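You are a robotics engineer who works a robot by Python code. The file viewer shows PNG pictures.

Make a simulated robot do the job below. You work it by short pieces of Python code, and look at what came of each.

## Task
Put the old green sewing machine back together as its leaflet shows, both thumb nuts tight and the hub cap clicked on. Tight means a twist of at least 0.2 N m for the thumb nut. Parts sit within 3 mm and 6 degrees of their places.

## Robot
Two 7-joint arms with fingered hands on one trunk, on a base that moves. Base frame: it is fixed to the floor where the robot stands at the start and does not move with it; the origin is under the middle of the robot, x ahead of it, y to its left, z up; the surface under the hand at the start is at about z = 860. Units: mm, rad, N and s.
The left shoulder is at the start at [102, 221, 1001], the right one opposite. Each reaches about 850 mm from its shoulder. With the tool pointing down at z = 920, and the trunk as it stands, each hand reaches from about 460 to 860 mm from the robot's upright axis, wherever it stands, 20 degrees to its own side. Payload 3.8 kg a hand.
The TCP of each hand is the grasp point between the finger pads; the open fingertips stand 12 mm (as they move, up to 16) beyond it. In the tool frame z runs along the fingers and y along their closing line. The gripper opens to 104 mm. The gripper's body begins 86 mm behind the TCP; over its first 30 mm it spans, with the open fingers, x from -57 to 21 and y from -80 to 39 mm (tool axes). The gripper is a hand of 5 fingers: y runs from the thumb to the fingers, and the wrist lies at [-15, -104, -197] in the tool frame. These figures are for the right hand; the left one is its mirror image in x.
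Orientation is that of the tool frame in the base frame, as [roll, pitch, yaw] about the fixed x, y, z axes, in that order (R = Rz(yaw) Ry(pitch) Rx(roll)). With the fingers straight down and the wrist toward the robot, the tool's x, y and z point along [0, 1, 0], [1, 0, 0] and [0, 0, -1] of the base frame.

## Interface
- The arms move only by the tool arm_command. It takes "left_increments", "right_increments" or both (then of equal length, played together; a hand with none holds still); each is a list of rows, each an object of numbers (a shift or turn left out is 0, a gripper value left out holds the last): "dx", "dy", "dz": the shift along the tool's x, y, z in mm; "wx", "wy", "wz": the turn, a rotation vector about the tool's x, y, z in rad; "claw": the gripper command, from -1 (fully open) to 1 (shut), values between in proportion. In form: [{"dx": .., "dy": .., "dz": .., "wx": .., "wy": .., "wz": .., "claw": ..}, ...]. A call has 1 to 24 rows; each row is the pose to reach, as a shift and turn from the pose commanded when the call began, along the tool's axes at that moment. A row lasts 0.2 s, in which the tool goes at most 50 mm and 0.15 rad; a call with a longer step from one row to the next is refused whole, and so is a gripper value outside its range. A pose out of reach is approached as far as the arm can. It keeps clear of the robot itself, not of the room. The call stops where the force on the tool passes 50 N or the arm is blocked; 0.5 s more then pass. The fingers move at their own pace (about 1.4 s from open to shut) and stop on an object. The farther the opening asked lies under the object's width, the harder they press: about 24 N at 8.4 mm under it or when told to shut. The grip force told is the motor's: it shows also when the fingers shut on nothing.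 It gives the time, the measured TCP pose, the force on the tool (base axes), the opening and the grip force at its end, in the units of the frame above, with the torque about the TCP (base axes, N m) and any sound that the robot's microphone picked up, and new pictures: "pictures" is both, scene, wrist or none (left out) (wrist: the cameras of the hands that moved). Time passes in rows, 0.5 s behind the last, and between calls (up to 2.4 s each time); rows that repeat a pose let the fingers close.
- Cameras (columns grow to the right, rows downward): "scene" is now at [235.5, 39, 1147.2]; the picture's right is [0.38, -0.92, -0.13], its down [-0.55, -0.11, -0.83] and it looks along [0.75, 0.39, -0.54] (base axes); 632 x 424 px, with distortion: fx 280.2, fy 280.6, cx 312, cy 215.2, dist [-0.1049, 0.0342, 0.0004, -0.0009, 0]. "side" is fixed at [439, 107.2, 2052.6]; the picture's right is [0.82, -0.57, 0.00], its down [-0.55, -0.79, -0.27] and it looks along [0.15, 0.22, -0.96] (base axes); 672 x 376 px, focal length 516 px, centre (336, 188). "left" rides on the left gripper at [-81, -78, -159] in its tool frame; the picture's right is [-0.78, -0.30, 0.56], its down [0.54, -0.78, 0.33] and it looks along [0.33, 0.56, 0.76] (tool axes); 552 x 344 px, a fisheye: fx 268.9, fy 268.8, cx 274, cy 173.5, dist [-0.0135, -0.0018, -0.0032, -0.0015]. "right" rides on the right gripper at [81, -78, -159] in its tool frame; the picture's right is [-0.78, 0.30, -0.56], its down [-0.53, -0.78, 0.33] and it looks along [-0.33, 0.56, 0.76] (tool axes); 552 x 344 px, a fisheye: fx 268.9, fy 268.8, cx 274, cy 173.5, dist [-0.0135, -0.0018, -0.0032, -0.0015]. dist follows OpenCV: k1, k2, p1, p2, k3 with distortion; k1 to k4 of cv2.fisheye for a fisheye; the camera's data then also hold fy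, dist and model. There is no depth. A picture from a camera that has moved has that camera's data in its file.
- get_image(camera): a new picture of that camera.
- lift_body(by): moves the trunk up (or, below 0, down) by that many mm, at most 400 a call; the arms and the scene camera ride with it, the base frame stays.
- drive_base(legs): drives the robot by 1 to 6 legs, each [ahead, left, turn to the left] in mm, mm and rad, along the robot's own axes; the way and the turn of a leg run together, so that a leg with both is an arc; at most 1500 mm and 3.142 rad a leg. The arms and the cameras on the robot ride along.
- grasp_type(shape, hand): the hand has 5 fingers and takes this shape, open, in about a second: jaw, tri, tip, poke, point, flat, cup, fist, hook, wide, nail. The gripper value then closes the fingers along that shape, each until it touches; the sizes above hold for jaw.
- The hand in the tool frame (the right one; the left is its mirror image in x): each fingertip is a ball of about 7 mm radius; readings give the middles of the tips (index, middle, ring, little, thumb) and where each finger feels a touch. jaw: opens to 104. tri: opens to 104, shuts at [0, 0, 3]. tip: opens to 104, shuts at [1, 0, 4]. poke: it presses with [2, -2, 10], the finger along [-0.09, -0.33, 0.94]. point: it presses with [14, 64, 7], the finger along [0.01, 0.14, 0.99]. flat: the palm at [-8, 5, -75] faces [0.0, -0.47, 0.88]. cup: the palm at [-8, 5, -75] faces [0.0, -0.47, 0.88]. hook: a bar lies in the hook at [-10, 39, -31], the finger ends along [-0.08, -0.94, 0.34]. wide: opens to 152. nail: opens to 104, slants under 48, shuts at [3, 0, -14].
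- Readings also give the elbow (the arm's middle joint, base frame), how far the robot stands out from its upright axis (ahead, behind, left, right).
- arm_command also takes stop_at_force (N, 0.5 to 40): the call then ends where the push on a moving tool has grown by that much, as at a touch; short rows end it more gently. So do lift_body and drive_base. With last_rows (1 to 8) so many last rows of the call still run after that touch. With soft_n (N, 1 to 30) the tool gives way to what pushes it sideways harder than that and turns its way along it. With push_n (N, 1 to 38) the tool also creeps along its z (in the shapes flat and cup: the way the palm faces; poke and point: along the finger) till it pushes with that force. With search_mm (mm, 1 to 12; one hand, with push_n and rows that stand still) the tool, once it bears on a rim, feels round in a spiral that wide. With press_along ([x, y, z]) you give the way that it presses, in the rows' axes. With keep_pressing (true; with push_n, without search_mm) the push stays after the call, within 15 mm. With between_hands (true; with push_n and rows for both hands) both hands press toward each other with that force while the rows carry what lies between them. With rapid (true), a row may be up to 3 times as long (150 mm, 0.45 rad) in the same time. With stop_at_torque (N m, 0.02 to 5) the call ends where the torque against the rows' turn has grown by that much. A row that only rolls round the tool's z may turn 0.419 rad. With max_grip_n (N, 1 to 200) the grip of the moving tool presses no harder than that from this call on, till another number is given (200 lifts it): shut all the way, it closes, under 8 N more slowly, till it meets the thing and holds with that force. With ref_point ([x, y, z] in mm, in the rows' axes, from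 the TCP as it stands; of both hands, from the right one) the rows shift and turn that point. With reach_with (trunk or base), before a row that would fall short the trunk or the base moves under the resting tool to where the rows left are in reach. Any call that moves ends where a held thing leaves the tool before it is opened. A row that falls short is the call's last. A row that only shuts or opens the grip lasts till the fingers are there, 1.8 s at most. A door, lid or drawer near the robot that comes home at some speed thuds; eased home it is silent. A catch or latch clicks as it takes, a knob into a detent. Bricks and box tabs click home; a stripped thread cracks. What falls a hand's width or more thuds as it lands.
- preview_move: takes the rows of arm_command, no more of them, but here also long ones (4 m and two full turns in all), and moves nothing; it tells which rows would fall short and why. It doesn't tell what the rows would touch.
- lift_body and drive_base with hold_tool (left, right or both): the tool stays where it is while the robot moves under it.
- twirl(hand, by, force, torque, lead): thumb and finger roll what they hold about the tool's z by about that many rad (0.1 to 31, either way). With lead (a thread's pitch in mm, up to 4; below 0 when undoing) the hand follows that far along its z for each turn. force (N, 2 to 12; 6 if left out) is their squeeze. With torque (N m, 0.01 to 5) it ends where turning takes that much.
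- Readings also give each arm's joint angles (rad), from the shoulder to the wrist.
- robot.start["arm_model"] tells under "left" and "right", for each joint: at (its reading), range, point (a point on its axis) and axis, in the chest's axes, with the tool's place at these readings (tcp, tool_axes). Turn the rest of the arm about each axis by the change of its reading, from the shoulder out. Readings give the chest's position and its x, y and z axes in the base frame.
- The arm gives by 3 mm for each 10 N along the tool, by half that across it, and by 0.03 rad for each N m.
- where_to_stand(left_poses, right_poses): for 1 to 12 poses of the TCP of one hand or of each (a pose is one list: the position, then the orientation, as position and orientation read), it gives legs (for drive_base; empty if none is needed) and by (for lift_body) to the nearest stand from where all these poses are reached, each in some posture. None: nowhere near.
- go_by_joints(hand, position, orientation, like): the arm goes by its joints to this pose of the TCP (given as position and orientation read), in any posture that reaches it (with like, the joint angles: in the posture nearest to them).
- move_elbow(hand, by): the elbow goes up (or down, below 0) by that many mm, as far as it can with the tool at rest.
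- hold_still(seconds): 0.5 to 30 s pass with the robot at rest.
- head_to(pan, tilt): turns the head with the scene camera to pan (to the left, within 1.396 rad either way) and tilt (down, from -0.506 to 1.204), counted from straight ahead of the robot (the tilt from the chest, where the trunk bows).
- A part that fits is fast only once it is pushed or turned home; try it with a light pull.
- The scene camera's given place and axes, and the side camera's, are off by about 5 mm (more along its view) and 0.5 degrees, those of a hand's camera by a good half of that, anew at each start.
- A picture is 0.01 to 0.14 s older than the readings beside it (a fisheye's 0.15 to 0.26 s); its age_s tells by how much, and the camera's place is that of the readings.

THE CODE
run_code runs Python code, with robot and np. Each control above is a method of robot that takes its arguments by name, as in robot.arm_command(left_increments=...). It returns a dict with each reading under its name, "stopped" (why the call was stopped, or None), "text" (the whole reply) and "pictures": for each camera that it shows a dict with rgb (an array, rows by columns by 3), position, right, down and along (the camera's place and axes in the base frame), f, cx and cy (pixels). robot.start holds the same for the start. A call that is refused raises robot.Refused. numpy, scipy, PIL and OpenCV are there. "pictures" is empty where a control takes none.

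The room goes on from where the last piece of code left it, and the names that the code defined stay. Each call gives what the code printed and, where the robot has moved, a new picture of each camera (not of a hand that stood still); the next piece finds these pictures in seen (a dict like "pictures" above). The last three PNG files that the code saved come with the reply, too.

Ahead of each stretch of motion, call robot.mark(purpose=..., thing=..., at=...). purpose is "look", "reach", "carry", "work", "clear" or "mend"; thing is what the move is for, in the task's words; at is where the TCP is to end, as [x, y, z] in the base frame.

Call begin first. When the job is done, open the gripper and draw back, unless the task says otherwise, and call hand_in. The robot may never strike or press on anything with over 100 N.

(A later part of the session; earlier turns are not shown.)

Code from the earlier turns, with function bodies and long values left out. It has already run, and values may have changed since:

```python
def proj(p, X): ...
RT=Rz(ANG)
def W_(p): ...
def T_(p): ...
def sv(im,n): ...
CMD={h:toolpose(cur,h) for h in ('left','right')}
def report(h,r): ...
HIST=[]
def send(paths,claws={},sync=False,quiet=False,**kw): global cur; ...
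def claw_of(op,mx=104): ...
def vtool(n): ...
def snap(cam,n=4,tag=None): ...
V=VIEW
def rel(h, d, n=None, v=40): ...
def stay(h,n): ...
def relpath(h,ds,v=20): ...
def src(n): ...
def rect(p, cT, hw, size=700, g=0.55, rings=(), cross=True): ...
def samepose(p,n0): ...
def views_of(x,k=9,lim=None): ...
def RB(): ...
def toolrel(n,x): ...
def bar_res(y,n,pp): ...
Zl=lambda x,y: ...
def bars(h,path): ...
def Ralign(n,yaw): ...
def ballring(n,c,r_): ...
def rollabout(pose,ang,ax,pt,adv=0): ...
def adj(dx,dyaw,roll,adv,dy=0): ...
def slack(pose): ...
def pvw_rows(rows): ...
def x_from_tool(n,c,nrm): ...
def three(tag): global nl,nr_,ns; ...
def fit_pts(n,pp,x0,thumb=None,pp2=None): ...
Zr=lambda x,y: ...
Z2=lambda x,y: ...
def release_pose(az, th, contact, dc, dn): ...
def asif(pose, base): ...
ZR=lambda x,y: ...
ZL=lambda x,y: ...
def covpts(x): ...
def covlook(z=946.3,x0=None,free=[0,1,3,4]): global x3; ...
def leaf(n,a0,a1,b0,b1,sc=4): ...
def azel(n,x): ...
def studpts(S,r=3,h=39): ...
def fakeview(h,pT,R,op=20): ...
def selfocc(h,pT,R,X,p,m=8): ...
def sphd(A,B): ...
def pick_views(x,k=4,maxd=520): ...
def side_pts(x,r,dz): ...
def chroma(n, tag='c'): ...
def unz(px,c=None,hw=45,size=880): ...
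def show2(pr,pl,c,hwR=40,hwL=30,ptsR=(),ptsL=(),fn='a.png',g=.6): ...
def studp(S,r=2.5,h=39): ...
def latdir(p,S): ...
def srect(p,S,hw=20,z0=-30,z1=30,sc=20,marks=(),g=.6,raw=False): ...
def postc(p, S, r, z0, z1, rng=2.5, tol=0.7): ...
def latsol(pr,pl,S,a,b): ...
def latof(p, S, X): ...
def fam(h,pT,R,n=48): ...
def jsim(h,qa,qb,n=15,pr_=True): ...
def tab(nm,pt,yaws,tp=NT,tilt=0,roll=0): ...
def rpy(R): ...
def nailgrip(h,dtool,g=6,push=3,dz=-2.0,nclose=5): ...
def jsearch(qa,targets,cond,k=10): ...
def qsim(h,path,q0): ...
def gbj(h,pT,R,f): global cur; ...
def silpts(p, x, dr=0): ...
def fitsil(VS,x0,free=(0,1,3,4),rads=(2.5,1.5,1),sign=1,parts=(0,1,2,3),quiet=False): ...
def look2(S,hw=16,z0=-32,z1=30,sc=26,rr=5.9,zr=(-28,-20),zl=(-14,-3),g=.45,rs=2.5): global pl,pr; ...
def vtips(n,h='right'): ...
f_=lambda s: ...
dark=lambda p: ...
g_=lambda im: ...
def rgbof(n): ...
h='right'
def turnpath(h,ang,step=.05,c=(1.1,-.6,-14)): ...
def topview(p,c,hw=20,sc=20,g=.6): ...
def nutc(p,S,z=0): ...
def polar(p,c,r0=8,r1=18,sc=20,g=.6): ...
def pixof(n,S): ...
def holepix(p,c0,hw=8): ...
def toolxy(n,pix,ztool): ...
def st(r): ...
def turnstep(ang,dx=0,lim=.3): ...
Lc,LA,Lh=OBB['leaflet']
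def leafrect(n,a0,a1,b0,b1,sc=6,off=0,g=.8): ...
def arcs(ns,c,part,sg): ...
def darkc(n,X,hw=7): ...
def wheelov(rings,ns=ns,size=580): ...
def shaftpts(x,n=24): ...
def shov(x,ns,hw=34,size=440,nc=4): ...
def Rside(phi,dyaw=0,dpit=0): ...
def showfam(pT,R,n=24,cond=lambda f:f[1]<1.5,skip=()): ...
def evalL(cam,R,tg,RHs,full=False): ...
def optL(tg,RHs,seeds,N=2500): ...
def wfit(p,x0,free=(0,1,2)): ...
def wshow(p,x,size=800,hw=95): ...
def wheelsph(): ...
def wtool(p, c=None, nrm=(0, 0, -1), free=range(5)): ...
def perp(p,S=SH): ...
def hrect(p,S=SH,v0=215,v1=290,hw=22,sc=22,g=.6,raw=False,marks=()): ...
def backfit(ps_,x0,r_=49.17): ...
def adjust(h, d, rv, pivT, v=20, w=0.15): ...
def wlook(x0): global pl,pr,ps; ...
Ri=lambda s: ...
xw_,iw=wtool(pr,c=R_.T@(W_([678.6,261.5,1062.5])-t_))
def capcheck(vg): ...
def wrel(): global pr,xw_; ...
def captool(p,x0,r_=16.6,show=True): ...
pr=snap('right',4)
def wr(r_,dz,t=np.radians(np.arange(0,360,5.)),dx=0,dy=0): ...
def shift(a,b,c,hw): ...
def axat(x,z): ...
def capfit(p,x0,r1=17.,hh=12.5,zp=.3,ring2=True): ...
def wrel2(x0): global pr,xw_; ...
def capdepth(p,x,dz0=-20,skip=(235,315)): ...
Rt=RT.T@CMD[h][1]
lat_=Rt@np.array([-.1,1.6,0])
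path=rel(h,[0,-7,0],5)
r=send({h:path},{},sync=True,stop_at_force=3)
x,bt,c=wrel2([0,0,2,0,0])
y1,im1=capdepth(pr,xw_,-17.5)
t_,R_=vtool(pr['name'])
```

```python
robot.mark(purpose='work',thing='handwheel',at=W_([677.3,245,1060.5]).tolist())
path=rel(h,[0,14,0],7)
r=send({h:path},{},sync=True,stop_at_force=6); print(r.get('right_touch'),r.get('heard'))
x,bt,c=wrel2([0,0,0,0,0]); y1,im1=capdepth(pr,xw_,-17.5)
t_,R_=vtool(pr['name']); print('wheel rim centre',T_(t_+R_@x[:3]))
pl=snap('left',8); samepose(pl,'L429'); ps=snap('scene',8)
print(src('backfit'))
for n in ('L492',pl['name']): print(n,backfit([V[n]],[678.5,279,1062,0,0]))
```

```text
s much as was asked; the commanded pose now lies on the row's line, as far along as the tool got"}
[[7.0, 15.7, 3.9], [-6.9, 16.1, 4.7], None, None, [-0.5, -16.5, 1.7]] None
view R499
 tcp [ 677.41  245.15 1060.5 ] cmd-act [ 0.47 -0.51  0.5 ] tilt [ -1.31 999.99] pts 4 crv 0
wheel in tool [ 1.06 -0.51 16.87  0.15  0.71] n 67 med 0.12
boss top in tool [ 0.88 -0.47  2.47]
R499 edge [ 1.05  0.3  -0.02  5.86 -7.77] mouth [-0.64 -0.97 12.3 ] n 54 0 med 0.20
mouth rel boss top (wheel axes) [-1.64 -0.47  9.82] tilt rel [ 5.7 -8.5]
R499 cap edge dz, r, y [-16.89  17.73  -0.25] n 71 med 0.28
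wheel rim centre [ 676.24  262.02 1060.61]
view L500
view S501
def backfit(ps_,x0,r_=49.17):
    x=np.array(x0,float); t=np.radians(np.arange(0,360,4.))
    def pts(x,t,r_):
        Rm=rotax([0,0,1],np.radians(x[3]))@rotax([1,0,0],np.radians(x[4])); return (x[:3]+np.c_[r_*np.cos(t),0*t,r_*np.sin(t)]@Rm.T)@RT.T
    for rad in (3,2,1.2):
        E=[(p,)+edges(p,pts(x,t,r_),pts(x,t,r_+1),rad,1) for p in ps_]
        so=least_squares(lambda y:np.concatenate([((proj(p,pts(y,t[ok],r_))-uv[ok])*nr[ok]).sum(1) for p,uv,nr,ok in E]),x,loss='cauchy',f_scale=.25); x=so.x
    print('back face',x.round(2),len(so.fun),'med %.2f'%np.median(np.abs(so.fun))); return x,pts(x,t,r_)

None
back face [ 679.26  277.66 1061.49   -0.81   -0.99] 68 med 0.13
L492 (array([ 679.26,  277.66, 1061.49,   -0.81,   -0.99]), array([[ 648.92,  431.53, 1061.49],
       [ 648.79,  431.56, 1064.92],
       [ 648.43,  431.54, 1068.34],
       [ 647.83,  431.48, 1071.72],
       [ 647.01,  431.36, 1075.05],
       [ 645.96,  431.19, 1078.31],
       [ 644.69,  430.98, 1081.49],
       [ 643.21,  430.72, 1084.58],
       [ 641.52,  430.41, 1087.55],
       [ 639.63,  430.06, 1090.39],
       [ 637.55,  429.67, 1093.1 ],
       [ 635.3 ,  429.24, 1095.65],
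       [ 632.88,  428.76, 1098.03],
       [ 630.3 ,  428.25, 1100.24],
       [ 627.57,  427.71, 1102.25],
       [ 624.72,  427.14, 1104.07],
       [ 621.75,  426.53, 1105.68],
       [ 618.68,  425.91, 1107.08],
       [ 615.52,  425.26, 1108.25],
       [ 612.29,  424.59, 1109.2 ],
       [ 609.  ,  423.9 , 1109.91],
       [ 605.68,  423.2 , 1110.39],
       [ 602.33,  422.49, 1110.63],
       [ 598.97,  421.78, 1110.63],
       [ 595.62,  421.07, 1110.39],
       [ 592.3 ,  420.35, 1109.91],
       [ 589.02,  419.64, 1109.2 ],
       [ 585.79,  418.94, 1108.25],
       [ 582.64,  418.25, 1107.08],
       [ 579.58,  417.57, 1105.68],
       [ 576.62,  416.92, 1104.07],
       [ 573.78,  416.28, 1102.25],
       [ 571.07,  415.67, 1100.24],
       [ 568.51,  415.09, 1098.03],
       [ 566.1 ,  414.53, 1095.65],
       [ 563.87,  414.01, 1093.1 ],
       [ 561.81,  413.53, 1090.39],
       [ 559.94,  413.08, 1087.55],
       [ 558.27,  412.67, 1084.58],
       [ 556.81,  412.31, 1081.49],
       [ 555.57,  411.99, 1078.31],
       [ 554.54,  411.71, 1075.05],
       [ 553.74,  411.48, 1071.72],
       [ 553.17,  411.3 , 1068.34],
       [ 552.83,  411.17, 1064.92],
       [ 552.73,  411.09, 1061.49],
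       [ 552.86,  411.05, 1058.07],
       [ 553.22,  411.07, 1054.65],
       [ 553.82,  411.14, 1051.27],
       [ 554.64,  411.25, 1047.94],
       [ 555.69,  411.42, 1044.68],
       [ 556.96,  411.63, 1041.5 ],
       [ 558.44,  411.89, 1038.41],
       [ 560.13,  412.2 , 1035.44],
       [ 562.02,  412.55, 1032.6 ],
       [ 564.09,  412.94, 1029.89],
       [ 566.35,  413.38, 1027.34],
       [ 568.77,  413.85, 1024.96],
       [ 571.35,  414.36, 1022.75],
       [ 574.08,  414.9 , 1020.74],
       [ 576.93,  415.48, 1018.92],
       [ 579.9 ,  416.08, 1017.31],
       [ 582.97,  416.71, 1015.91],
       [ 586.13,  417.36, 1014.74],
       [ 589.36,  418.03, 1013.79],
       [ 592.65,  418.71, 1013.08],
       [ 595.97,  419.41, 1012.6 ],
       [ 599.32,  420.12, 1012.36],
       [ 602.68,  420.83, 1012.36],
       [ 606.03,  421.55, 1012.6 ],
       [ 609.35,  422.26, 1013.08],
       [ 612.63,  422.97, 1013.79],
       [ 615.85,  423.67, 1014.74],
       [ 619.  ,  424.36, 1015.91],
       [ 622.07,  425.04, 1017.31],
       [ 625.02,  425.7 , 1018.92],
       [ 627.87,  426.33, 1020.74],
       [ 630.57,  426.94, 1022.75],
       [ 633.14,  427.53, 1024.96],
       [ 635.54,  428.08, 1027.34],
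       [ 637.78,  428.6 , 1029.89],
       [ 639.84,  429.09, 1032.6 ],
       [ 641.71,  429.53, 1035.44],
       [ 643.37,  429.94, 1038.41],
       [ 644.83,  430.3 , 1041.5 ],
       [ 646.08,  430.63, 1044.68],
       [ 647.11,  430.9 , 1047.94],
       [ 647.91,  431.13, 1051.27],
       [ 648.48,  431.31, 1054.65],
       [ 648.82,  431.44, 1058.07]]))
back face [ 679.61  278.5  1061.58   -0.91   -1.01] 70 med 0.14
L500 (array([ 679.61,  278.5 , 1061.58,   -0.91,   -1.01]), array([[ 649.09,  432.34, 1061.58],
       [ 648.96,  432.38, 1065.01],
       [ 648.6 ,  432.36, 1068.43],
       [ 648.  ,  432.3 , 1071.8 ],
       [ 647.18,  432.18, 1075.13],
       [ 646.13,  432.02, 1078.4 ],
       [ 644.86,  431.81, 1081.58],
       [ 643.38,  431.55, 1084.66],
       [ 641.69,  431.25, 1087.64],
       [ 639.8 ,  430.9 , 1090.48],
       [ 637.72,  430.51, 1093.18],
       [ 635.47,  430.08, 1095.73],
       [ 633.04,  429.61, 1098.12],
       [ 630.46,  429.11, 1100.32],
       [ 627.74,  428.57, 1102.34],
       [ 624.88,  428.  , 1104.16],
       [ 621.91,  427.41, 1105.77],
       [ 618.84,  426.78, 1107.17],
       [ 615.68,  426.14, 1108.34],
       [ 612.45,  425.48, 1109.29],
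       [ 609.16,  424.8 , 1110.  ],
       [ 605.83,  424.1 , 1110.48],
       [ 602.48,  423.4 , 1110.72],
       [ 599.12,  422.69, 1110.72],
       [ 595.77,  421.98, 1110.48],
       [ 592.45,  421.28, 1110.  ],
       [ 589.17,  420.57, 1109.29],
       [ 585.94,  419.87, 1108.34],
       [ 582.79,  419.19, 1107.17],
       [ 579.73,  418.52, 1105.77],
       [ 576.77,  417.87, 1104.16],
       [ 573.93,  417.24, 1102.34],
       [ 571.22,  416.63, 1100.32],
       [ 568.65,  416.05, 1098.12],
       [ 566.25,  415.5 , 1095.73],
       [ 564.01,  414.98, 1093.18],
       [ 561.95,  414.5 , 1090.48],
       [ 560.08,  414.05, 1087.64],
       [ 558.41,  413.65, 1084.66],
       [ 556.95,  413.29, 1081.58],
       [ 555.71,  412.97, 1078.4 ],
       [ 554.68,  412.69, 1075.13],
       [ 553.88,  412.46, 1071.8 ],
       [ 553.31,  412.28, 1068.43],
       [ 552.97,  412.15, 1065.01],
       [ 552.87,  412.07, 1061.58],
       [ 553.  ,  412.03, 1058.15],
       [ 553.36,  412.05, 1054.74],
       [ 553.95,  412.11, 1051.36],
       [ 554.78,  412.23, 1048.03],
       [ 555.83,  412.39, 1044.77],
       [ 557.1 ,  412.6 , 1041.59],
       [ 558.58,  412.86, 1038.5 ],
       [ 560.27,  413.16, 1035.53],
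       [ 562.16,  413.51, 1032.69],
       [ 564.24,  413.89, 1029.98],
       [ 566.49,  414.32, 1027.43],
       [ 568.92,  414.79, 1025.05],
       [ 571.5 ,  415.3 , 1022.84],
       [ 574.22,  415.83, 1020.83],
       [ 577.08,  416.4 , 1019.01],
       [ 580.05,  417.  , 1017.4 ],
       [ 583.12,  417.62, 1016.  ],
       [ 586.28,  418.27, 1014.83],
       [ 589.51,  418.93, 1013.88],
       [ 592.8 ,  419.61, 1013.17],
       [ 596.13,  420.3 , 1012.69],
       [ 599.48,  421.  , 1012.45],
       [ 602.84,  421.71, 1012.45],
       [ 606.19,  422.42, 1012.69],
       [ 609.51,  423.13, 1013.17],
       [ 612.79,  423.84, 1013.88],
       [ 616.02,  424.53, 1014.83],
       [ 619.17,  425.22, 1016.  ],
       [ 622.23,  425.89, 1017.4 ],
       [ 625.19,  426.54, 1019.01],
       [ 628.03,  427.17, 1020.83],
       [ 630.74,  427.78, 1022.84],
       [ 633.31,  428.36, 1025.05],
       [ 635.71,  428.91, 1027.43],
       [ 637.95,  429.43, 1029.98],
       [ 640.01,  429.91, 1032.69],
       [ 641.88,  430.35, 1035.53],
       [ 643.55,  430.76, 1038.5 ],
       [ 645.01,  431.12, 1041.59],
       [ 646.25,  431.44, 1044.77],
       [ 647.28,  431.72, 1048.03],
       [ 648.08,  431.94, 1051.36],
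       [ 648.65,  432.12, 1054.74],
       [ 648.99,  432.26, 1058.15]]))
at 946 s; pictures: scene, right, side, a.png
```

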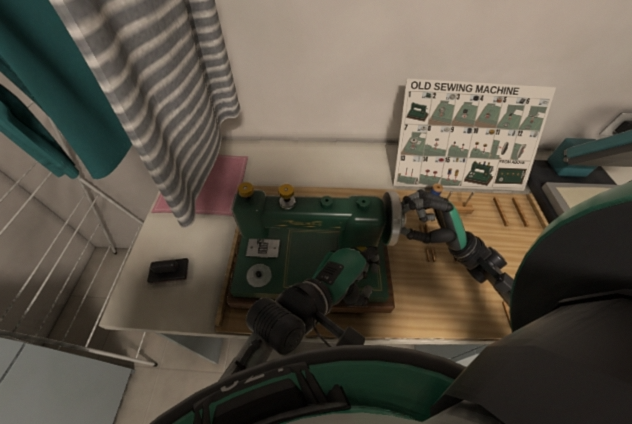

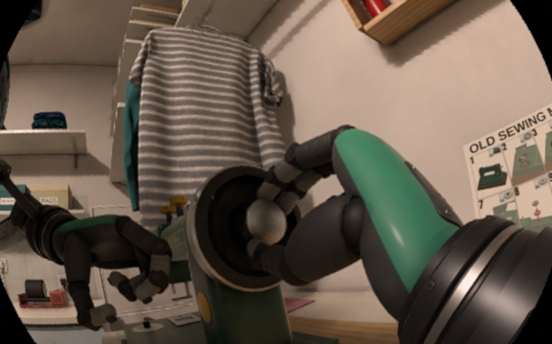

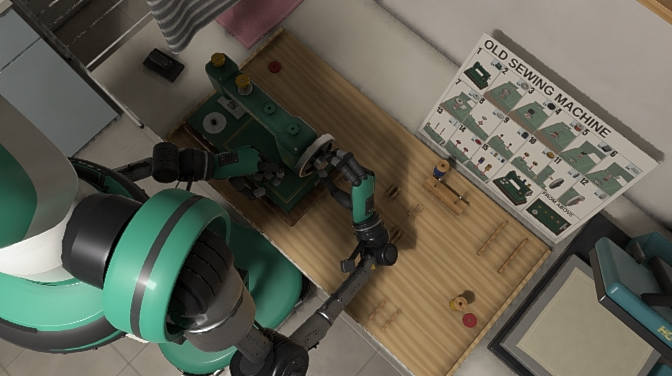

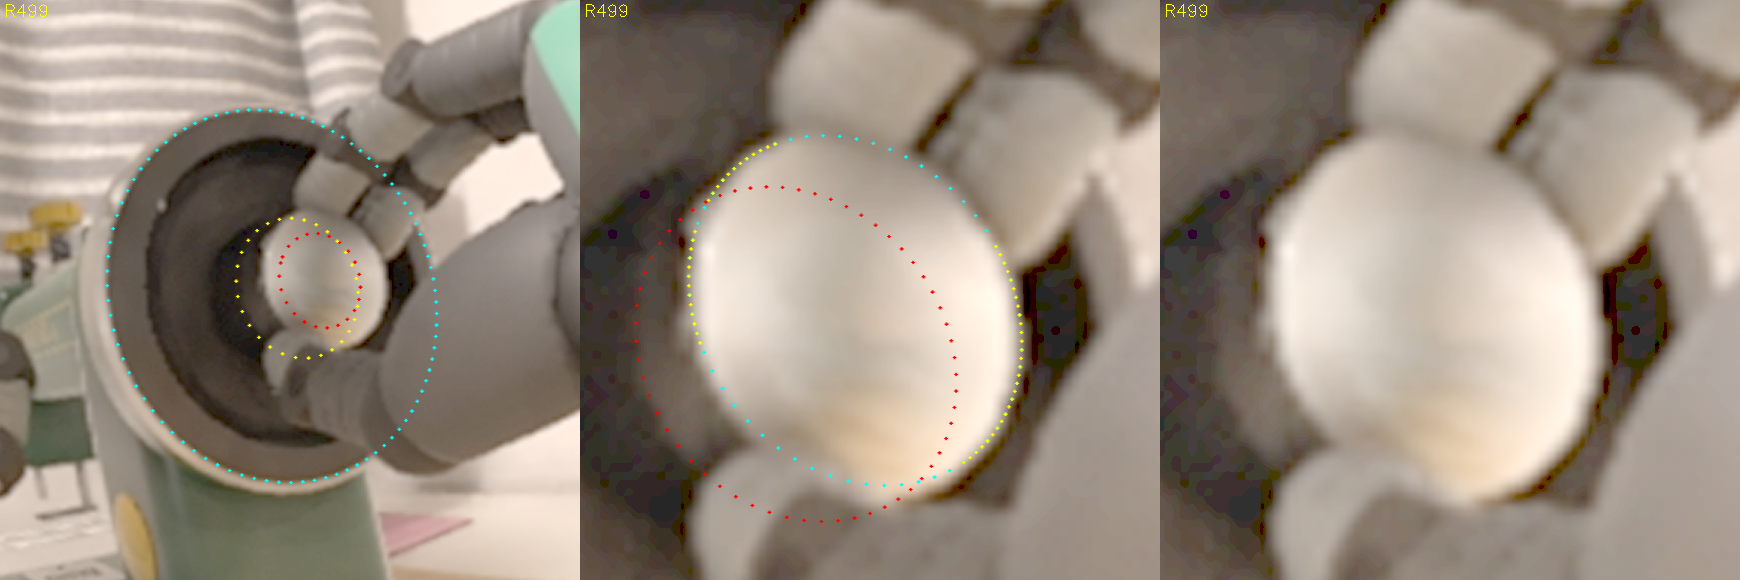

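```python
pd=snap('side',8)
c=proj(pd,W_([678,270,1110])[None])[0]; print(c, shift(V['D470']['rgb'],pd['rgb'],(316,142),9))
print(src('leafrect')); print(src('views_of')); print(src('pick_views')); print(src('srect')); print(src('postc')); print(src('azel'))
```

```text
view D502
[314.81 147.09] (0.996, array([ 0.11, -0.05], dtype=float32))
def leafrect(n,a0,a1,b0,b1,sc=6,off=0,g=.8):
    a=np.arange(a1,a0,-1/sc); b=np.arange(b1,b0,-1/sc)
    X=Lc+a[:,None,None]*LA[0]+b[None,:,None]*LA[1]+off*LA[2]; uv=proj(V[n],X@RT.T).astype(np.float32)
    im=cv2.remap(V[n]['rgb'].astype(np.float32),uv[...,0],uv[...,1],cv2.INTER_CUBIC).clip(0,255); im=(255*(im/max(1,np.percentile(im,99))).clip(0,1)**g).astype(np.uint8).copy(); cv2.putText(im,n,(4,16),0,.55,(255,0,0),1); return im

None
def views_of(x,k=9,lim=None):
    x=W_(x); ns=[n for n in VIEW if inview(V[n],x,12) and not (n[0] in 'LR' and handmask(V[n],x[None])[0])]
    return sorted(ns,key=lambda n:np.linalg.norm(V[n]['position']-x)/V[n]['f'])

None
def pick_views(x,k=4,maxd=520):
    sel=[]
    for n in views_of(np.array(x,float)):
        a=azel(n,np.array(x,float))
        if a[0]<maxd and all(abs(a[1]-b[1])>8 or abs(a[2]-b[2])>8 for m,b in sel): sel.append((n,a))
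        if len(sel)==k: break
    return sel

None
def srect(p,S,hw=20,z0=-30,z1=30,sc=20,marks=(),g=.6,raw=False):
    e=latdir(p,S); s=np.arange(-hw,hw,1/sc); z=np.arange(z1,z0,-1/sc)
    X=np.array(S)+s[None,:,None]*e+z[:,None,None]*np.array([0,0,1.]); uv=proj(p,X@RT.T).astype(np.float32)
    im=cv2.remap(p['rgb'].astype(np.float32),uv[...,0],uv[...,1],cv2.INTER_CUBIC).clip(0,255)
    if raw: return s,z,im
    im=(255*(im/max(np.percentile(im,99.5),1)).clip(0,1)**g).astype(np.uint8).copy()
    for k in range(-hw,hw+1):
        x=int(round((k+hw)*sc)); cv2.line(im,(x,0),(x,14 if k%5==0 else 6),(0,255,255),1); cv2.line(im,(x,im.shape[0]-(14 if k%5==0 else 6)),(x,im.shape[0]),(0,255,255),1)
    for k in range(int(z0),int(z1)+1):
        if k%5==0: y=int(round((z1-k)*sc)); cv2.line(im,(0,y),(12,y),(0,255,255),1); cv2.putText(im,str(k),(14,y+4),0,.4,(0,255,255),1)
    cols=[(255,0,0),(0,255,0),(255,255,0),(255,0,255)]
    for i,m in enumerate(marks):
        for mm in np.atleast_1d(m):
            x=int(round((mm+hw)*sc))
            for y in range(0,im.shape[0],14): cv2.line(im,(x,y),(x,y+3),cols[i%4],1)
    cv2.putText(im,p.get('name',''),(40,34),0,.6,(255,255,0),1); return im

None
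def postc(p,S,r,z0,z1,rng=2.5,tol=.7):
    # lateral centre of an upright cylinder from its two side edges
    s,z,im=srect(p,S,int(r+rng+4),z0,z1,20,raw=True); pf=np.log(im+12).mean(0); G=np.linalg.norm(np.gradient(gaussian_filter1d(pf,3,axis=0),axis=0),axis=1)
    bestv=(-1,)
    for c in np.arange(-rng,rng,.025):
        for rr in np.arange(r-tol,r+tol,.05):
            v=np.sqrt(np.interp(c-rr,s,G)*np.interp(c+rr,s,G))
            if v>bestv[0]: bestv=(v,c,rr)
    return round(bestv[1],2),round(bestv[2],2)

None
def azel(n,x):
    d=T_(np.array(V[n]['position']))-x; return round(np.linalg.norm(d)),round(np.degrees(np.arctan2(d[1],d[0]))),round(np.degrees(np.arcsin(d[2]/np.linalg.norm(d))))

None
at 946 s; pictures: none, as the robot has not moved
```

```python
print(Lc,LA)
lv=views_of(Lc)[:6]; print([(n,azel(n,Lc)) for n in lv])
ims=[leafrect(n,-160,160,-220,220,3.9) for n in lv[:1]]; sv(ims[0],'a.png')
PA=np.array([852,57,920.]); PB=np.array([852.5,-3.5,920.])
print(pick_views(PA,8,600)); print(pick_views(PB,8,600))
ims=[srect(V[n],PA,25,-50,35,7) for n,a in pick_views(PA,5,600)]; sv(np.hstack(ims),'b.png')
ims=[srect(V[n],PB,25,-50,35,7) for n,a in pick_views(PB,5,600)]; sv(np.hstack(ims),'c.png')
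```

```text
[1013.  -27.  996.] [[ 0.5   0.    0.86]
 [ 0.    1.    0.  ]
 [-0.86  0.    0.5 ]]
[('D23', (1199, 176, 62)), ('D26', (1199, 176, 62)), ('D29', (1199, 176, 62)), ('D33', (1199, 176, 62)), ('D36', (1199, 176, 62)), ('D38', (1199, 176, 62))]
[('R208', (147, 167, 40)), ('R204', (181, 167, 50)), ('L184', (426, 170, 19)), ('L440', (551, 144, 23))]
[('R208', (169, 142, 34)), ('R204', (199, 143, 44)), ('L189', (435, 163, 19)), ('L440', (586, 139, 22))]
at 946 s; pictures: a.png, b.png, c.png
```

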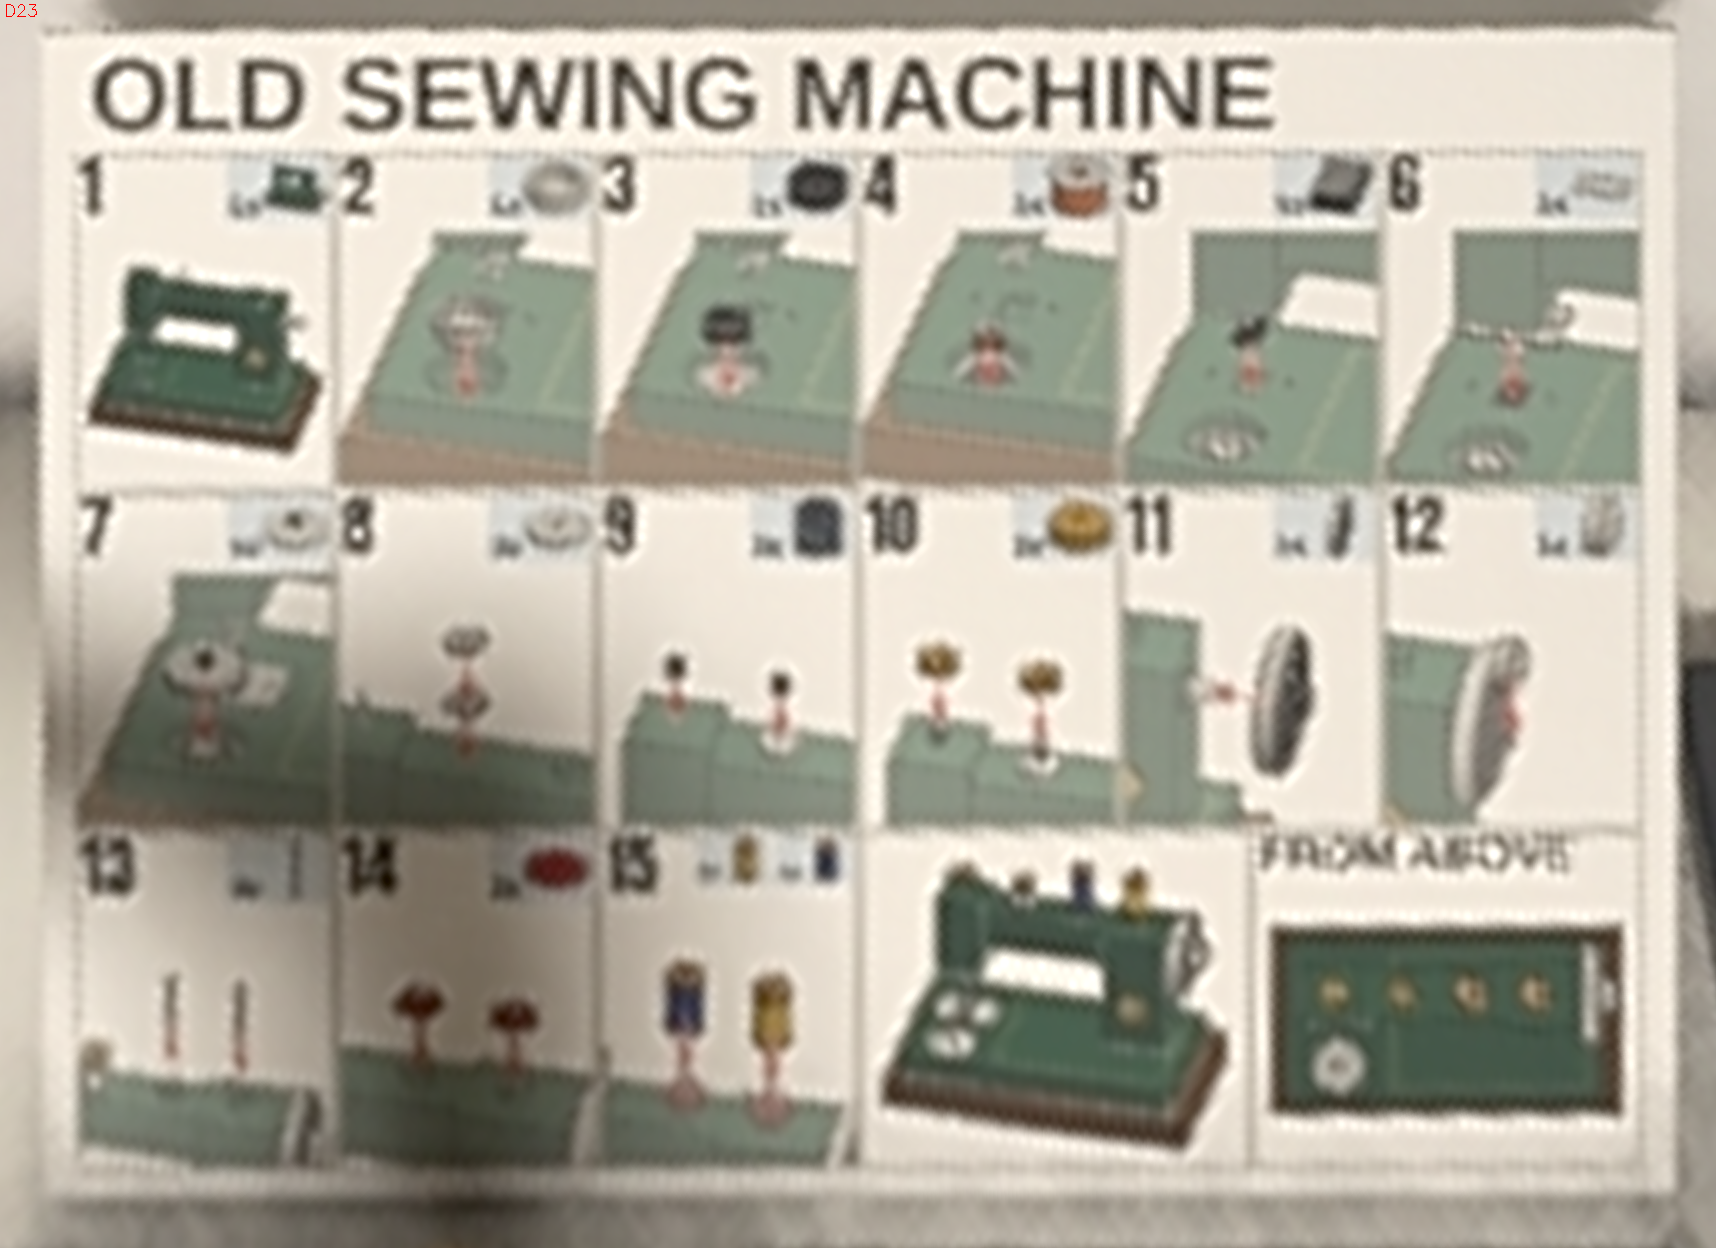

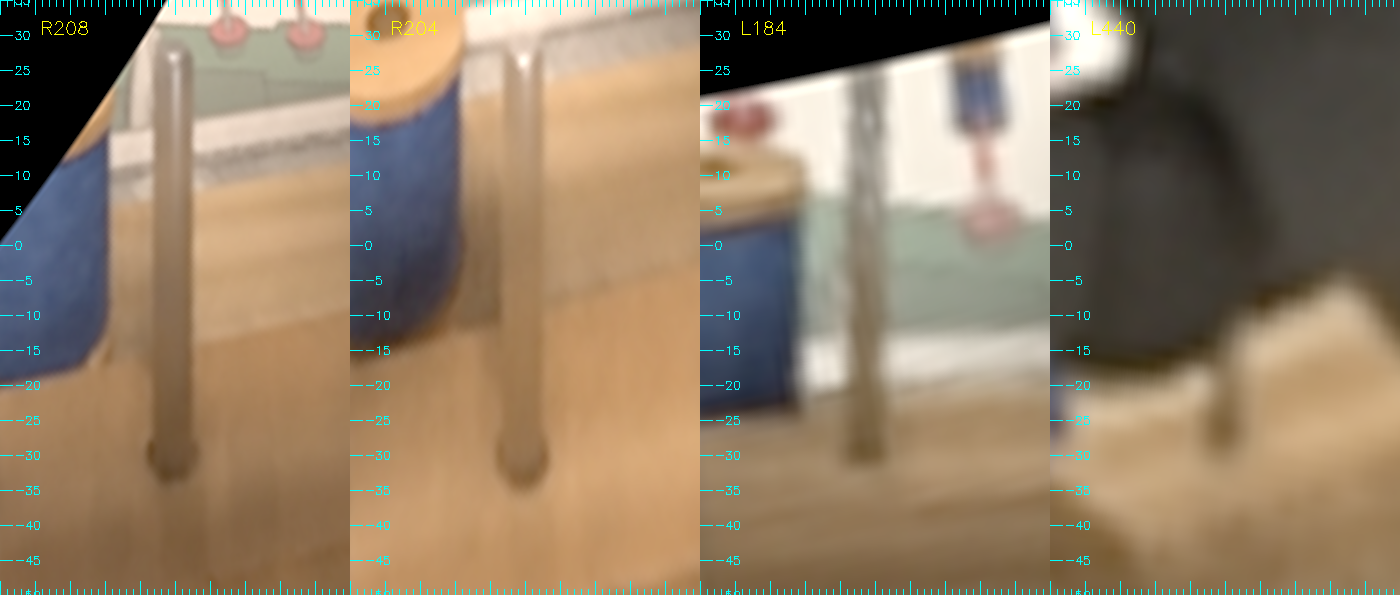

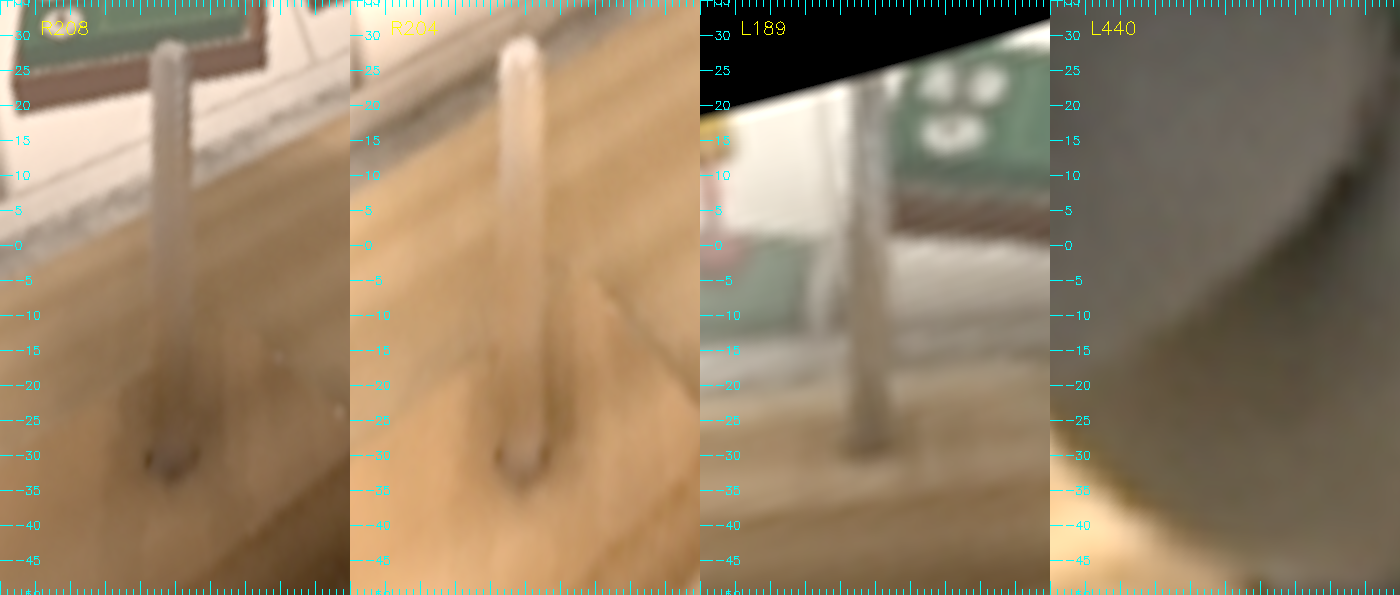

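```python
last=None
for x_ in HIST:
    for hh in ('left','right'):
        t=x_.get(hh+'_touch')
        if t and x_[hh+'_finger_force']>2 and x_[hh+'_shape'] in('nail','tip'):
            key=(hh,round(x_[hh+'_opening']/3))
            if key!=last: print('%.0f'%x_['clock'],hh[0],x_[hh+'_shape'],T_(x_[hh+'_position']).round(0),x_[hh+'_opening'],x_[hh+'_finger_force'],x_[hh+'_fingertips'][0],x_[hh+'_fingertips'][4],'|',t[0],t[4])
            last=key
B1=np.array([678.8,390,1109.]); B2=np.array([678.8,326,1109.])
print(pick_views(B1,8),pick_views(B2,8)); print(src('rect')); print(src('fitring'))
```

```text
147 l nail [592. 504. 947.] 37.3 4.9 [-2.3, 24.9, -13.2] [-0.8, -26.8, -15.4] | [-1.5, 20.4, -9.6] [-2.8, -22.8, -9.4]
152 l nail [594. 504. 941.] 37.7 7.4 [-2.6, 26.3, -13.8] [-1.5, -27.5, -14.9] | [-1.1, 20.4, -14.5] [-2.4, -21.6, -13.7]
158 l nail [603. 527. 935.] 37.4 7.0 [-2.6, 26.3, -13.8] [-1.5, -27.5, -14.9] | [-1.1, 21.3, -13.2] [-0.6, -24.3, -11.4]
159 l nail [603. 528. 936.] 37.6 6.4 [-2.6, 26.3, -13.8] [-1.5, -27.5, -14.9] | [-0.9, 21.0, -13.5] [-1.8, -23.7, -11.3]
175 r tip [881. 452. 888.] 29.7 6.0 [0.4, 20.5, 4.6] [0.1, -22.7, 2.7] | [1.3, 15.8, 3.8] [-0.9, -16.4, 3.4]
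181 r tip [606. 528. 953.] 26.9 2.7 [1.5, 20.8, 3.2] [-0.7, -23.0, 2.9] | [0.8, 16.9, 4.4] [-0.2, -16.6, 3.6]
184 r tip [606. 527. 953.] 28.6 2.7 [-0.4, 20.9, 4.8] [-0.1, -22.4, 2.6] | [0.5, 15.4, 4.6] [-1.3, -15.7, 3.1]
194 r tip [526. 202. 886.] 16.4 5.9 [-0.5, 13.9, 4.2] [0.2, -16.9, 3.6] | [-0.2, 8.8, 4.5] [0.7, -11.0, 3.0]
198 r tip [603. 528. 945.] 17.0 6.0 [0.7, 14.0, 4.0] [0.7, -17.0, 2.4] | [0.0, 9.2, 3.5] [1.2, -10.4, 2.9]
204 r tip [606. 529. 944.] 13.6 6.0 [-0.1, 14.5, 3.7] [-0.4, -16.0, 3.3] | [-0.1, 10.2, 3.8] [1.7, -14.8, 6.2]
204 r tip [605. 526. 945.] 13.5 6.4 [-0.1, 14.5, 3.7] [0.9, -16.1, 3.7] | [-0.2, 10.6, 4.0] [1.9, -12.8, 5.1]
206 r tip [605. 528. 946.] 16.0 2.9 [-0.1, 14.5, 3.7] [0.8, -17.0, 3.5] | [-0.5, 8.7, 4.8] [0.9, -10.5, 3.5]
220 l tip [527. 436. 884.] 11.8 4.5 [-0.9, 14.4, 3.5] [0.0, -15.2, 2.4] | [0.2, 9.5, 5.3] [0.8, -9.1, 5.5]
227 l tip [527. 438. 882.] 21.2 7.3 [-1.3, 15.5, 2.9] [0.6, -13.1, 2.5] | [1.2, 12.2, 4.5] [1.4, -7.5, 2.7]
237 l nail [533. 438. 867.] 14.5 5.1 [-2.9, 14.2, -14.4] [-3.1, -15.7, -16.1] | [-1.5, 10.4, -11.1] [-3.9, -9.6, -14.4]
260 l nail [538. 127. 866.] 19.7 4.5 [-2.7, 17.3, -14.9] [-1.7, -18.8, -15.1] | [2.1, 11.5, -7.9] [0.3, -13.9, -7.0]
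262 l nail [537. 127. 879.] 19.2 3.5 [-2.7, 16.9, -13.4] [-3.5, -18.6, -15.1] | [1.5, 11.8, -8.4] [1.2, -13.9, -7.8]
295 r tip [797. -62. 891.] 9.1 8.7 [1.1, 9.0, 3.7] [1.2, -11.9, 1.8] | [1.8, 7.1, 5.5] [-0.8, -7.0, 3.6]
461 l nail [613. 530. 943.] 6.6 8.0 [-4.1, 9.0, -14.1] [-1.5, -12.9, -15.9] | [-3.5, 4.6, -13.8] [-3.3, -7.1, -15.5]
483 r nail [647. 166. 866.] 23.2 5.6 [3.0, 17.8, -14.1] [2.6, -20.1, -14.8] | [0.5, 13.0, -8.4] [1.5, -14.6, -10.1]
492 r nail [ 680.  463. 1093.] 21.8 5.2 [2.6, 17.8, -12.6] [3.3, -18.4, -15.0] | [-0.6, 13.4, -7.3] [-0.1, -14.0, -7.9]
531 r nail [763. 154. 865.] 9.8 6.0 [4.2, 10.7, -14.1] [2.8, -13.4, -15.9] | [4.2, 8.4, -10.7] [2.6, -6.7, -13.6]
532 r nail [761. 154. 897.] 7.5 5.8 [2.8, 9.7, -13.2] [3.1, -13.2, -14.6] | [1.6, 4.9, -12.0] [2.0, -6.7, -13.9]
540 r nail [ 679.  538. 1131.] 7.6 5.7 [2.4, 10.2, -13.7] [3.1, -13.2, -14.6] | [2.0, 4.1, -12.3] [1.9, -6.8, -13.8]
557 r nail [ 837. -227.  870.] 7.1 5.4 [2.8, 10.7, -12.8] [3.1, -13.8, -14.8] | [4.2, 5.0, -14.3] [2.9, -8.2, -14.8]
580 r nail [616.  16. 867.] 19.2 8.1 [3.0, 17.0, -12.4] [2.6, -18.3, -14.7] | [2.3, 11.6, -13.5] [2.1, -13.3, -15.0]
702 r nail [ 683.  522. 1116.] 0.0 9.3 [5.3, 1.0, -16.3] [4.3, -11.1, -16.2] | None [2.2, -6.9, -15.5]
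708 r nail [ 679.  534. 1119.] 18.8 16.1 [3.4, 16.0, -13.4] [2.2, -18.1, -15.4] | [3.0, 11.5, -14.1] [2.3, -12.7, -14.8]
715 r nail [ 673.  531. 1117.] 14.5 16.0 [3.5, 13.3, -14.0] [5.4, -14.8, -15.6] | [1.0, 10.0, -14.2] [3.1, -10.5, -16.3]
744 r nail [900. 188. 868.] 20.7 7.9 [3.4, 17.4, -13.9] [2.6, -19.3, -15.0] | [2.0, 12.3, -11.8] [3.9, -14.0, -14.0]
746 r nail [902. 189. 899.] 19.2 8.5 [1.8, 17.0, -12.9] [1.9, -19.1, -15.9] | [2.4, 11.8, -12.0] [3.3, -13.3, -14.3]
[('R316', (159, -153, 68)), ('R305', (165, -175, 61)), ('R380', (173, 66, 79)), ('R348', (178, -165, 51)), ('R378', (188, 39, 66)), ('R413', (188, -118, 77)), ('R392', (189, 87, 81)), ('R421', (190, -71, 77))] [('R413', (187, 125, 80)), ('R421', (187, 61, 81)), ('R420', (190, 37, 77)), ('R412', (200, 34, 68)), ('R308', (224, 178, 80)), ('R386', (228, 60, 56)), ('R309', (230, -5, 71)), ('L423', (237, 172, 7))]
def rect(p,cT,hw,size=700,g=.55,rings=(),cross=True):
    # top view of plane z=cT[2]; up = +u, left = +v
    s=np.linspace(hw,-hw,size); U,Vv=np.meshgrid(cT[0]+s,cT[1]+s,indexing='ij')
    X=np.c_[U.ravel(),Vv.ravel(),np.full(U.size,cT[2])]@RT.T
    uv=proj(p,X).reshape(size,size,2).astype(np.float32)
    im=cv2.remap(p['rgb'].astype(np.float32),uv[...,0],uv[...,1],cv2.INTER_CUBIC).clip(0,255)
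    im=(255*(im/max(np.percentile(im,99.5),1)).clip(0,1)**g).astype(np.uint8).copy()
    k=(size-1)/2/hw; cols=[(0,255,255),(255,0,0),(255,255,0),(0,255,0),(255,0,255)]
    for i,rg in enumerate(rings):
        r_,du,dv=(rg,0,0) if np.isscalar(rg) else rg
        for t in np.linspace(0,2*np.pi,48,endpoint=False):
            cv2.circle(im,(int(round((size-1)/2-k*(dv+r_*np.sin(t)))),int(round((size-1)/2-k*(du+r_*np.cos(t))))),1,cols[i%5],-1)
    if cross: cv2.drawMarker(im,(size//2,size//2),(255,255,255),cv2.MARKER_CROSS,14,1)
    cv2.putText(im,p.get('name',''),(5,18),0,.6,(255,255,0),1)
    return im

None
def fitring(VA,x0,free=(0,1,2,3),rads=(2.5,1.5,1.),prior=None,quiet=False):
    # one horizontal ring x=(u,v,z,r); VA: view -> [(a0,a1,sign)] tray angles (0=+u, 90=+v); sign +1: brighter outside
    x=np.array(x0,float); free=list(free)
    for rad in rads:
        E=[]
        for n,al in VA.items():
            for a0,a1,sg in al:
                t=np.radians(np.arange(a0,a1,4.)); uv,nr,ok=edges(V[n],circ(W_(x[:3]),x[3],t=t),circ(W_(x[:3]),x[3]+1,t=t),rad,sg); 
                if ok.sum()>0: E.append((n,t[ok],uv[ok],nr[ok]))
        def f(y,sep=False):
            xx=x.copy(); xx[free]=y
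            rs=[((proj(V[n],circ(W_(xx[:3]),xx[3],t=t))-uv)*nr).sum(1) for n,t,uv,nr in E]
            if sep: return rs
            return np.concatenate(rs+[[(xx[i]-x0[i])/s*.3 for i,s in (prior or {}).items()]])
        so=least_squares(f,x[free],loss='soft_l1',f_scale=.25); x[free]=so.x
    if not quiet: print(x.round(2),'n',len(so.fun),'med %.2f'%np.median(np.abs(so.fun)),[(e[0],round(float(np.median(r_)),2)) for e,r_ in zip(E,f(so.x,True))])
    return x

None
at 946 s; pictures: none, as the robot has not moved
```

```python
v1=['R316','R305','R380','R348','R413','R421']; v2=['R413','R421','R420','R412','R308','R309']
sv(np.vstack([np.hstack([rect(V[n],B1,14,295,.5,[3.5]) for n in v1]),np.hstack([rect(V[n],B2,14,295,.5,[3.5]) for n in v2])]),'a.png')
sv(np.hstack([srect(V['L500'],B1,22,-20,30,18,g=.5),srect(V['L500'],B2,22,-20,30,18,g=.5)]),'b.png')
```

```text
at 946 s; pictures: a.png, b.png
```

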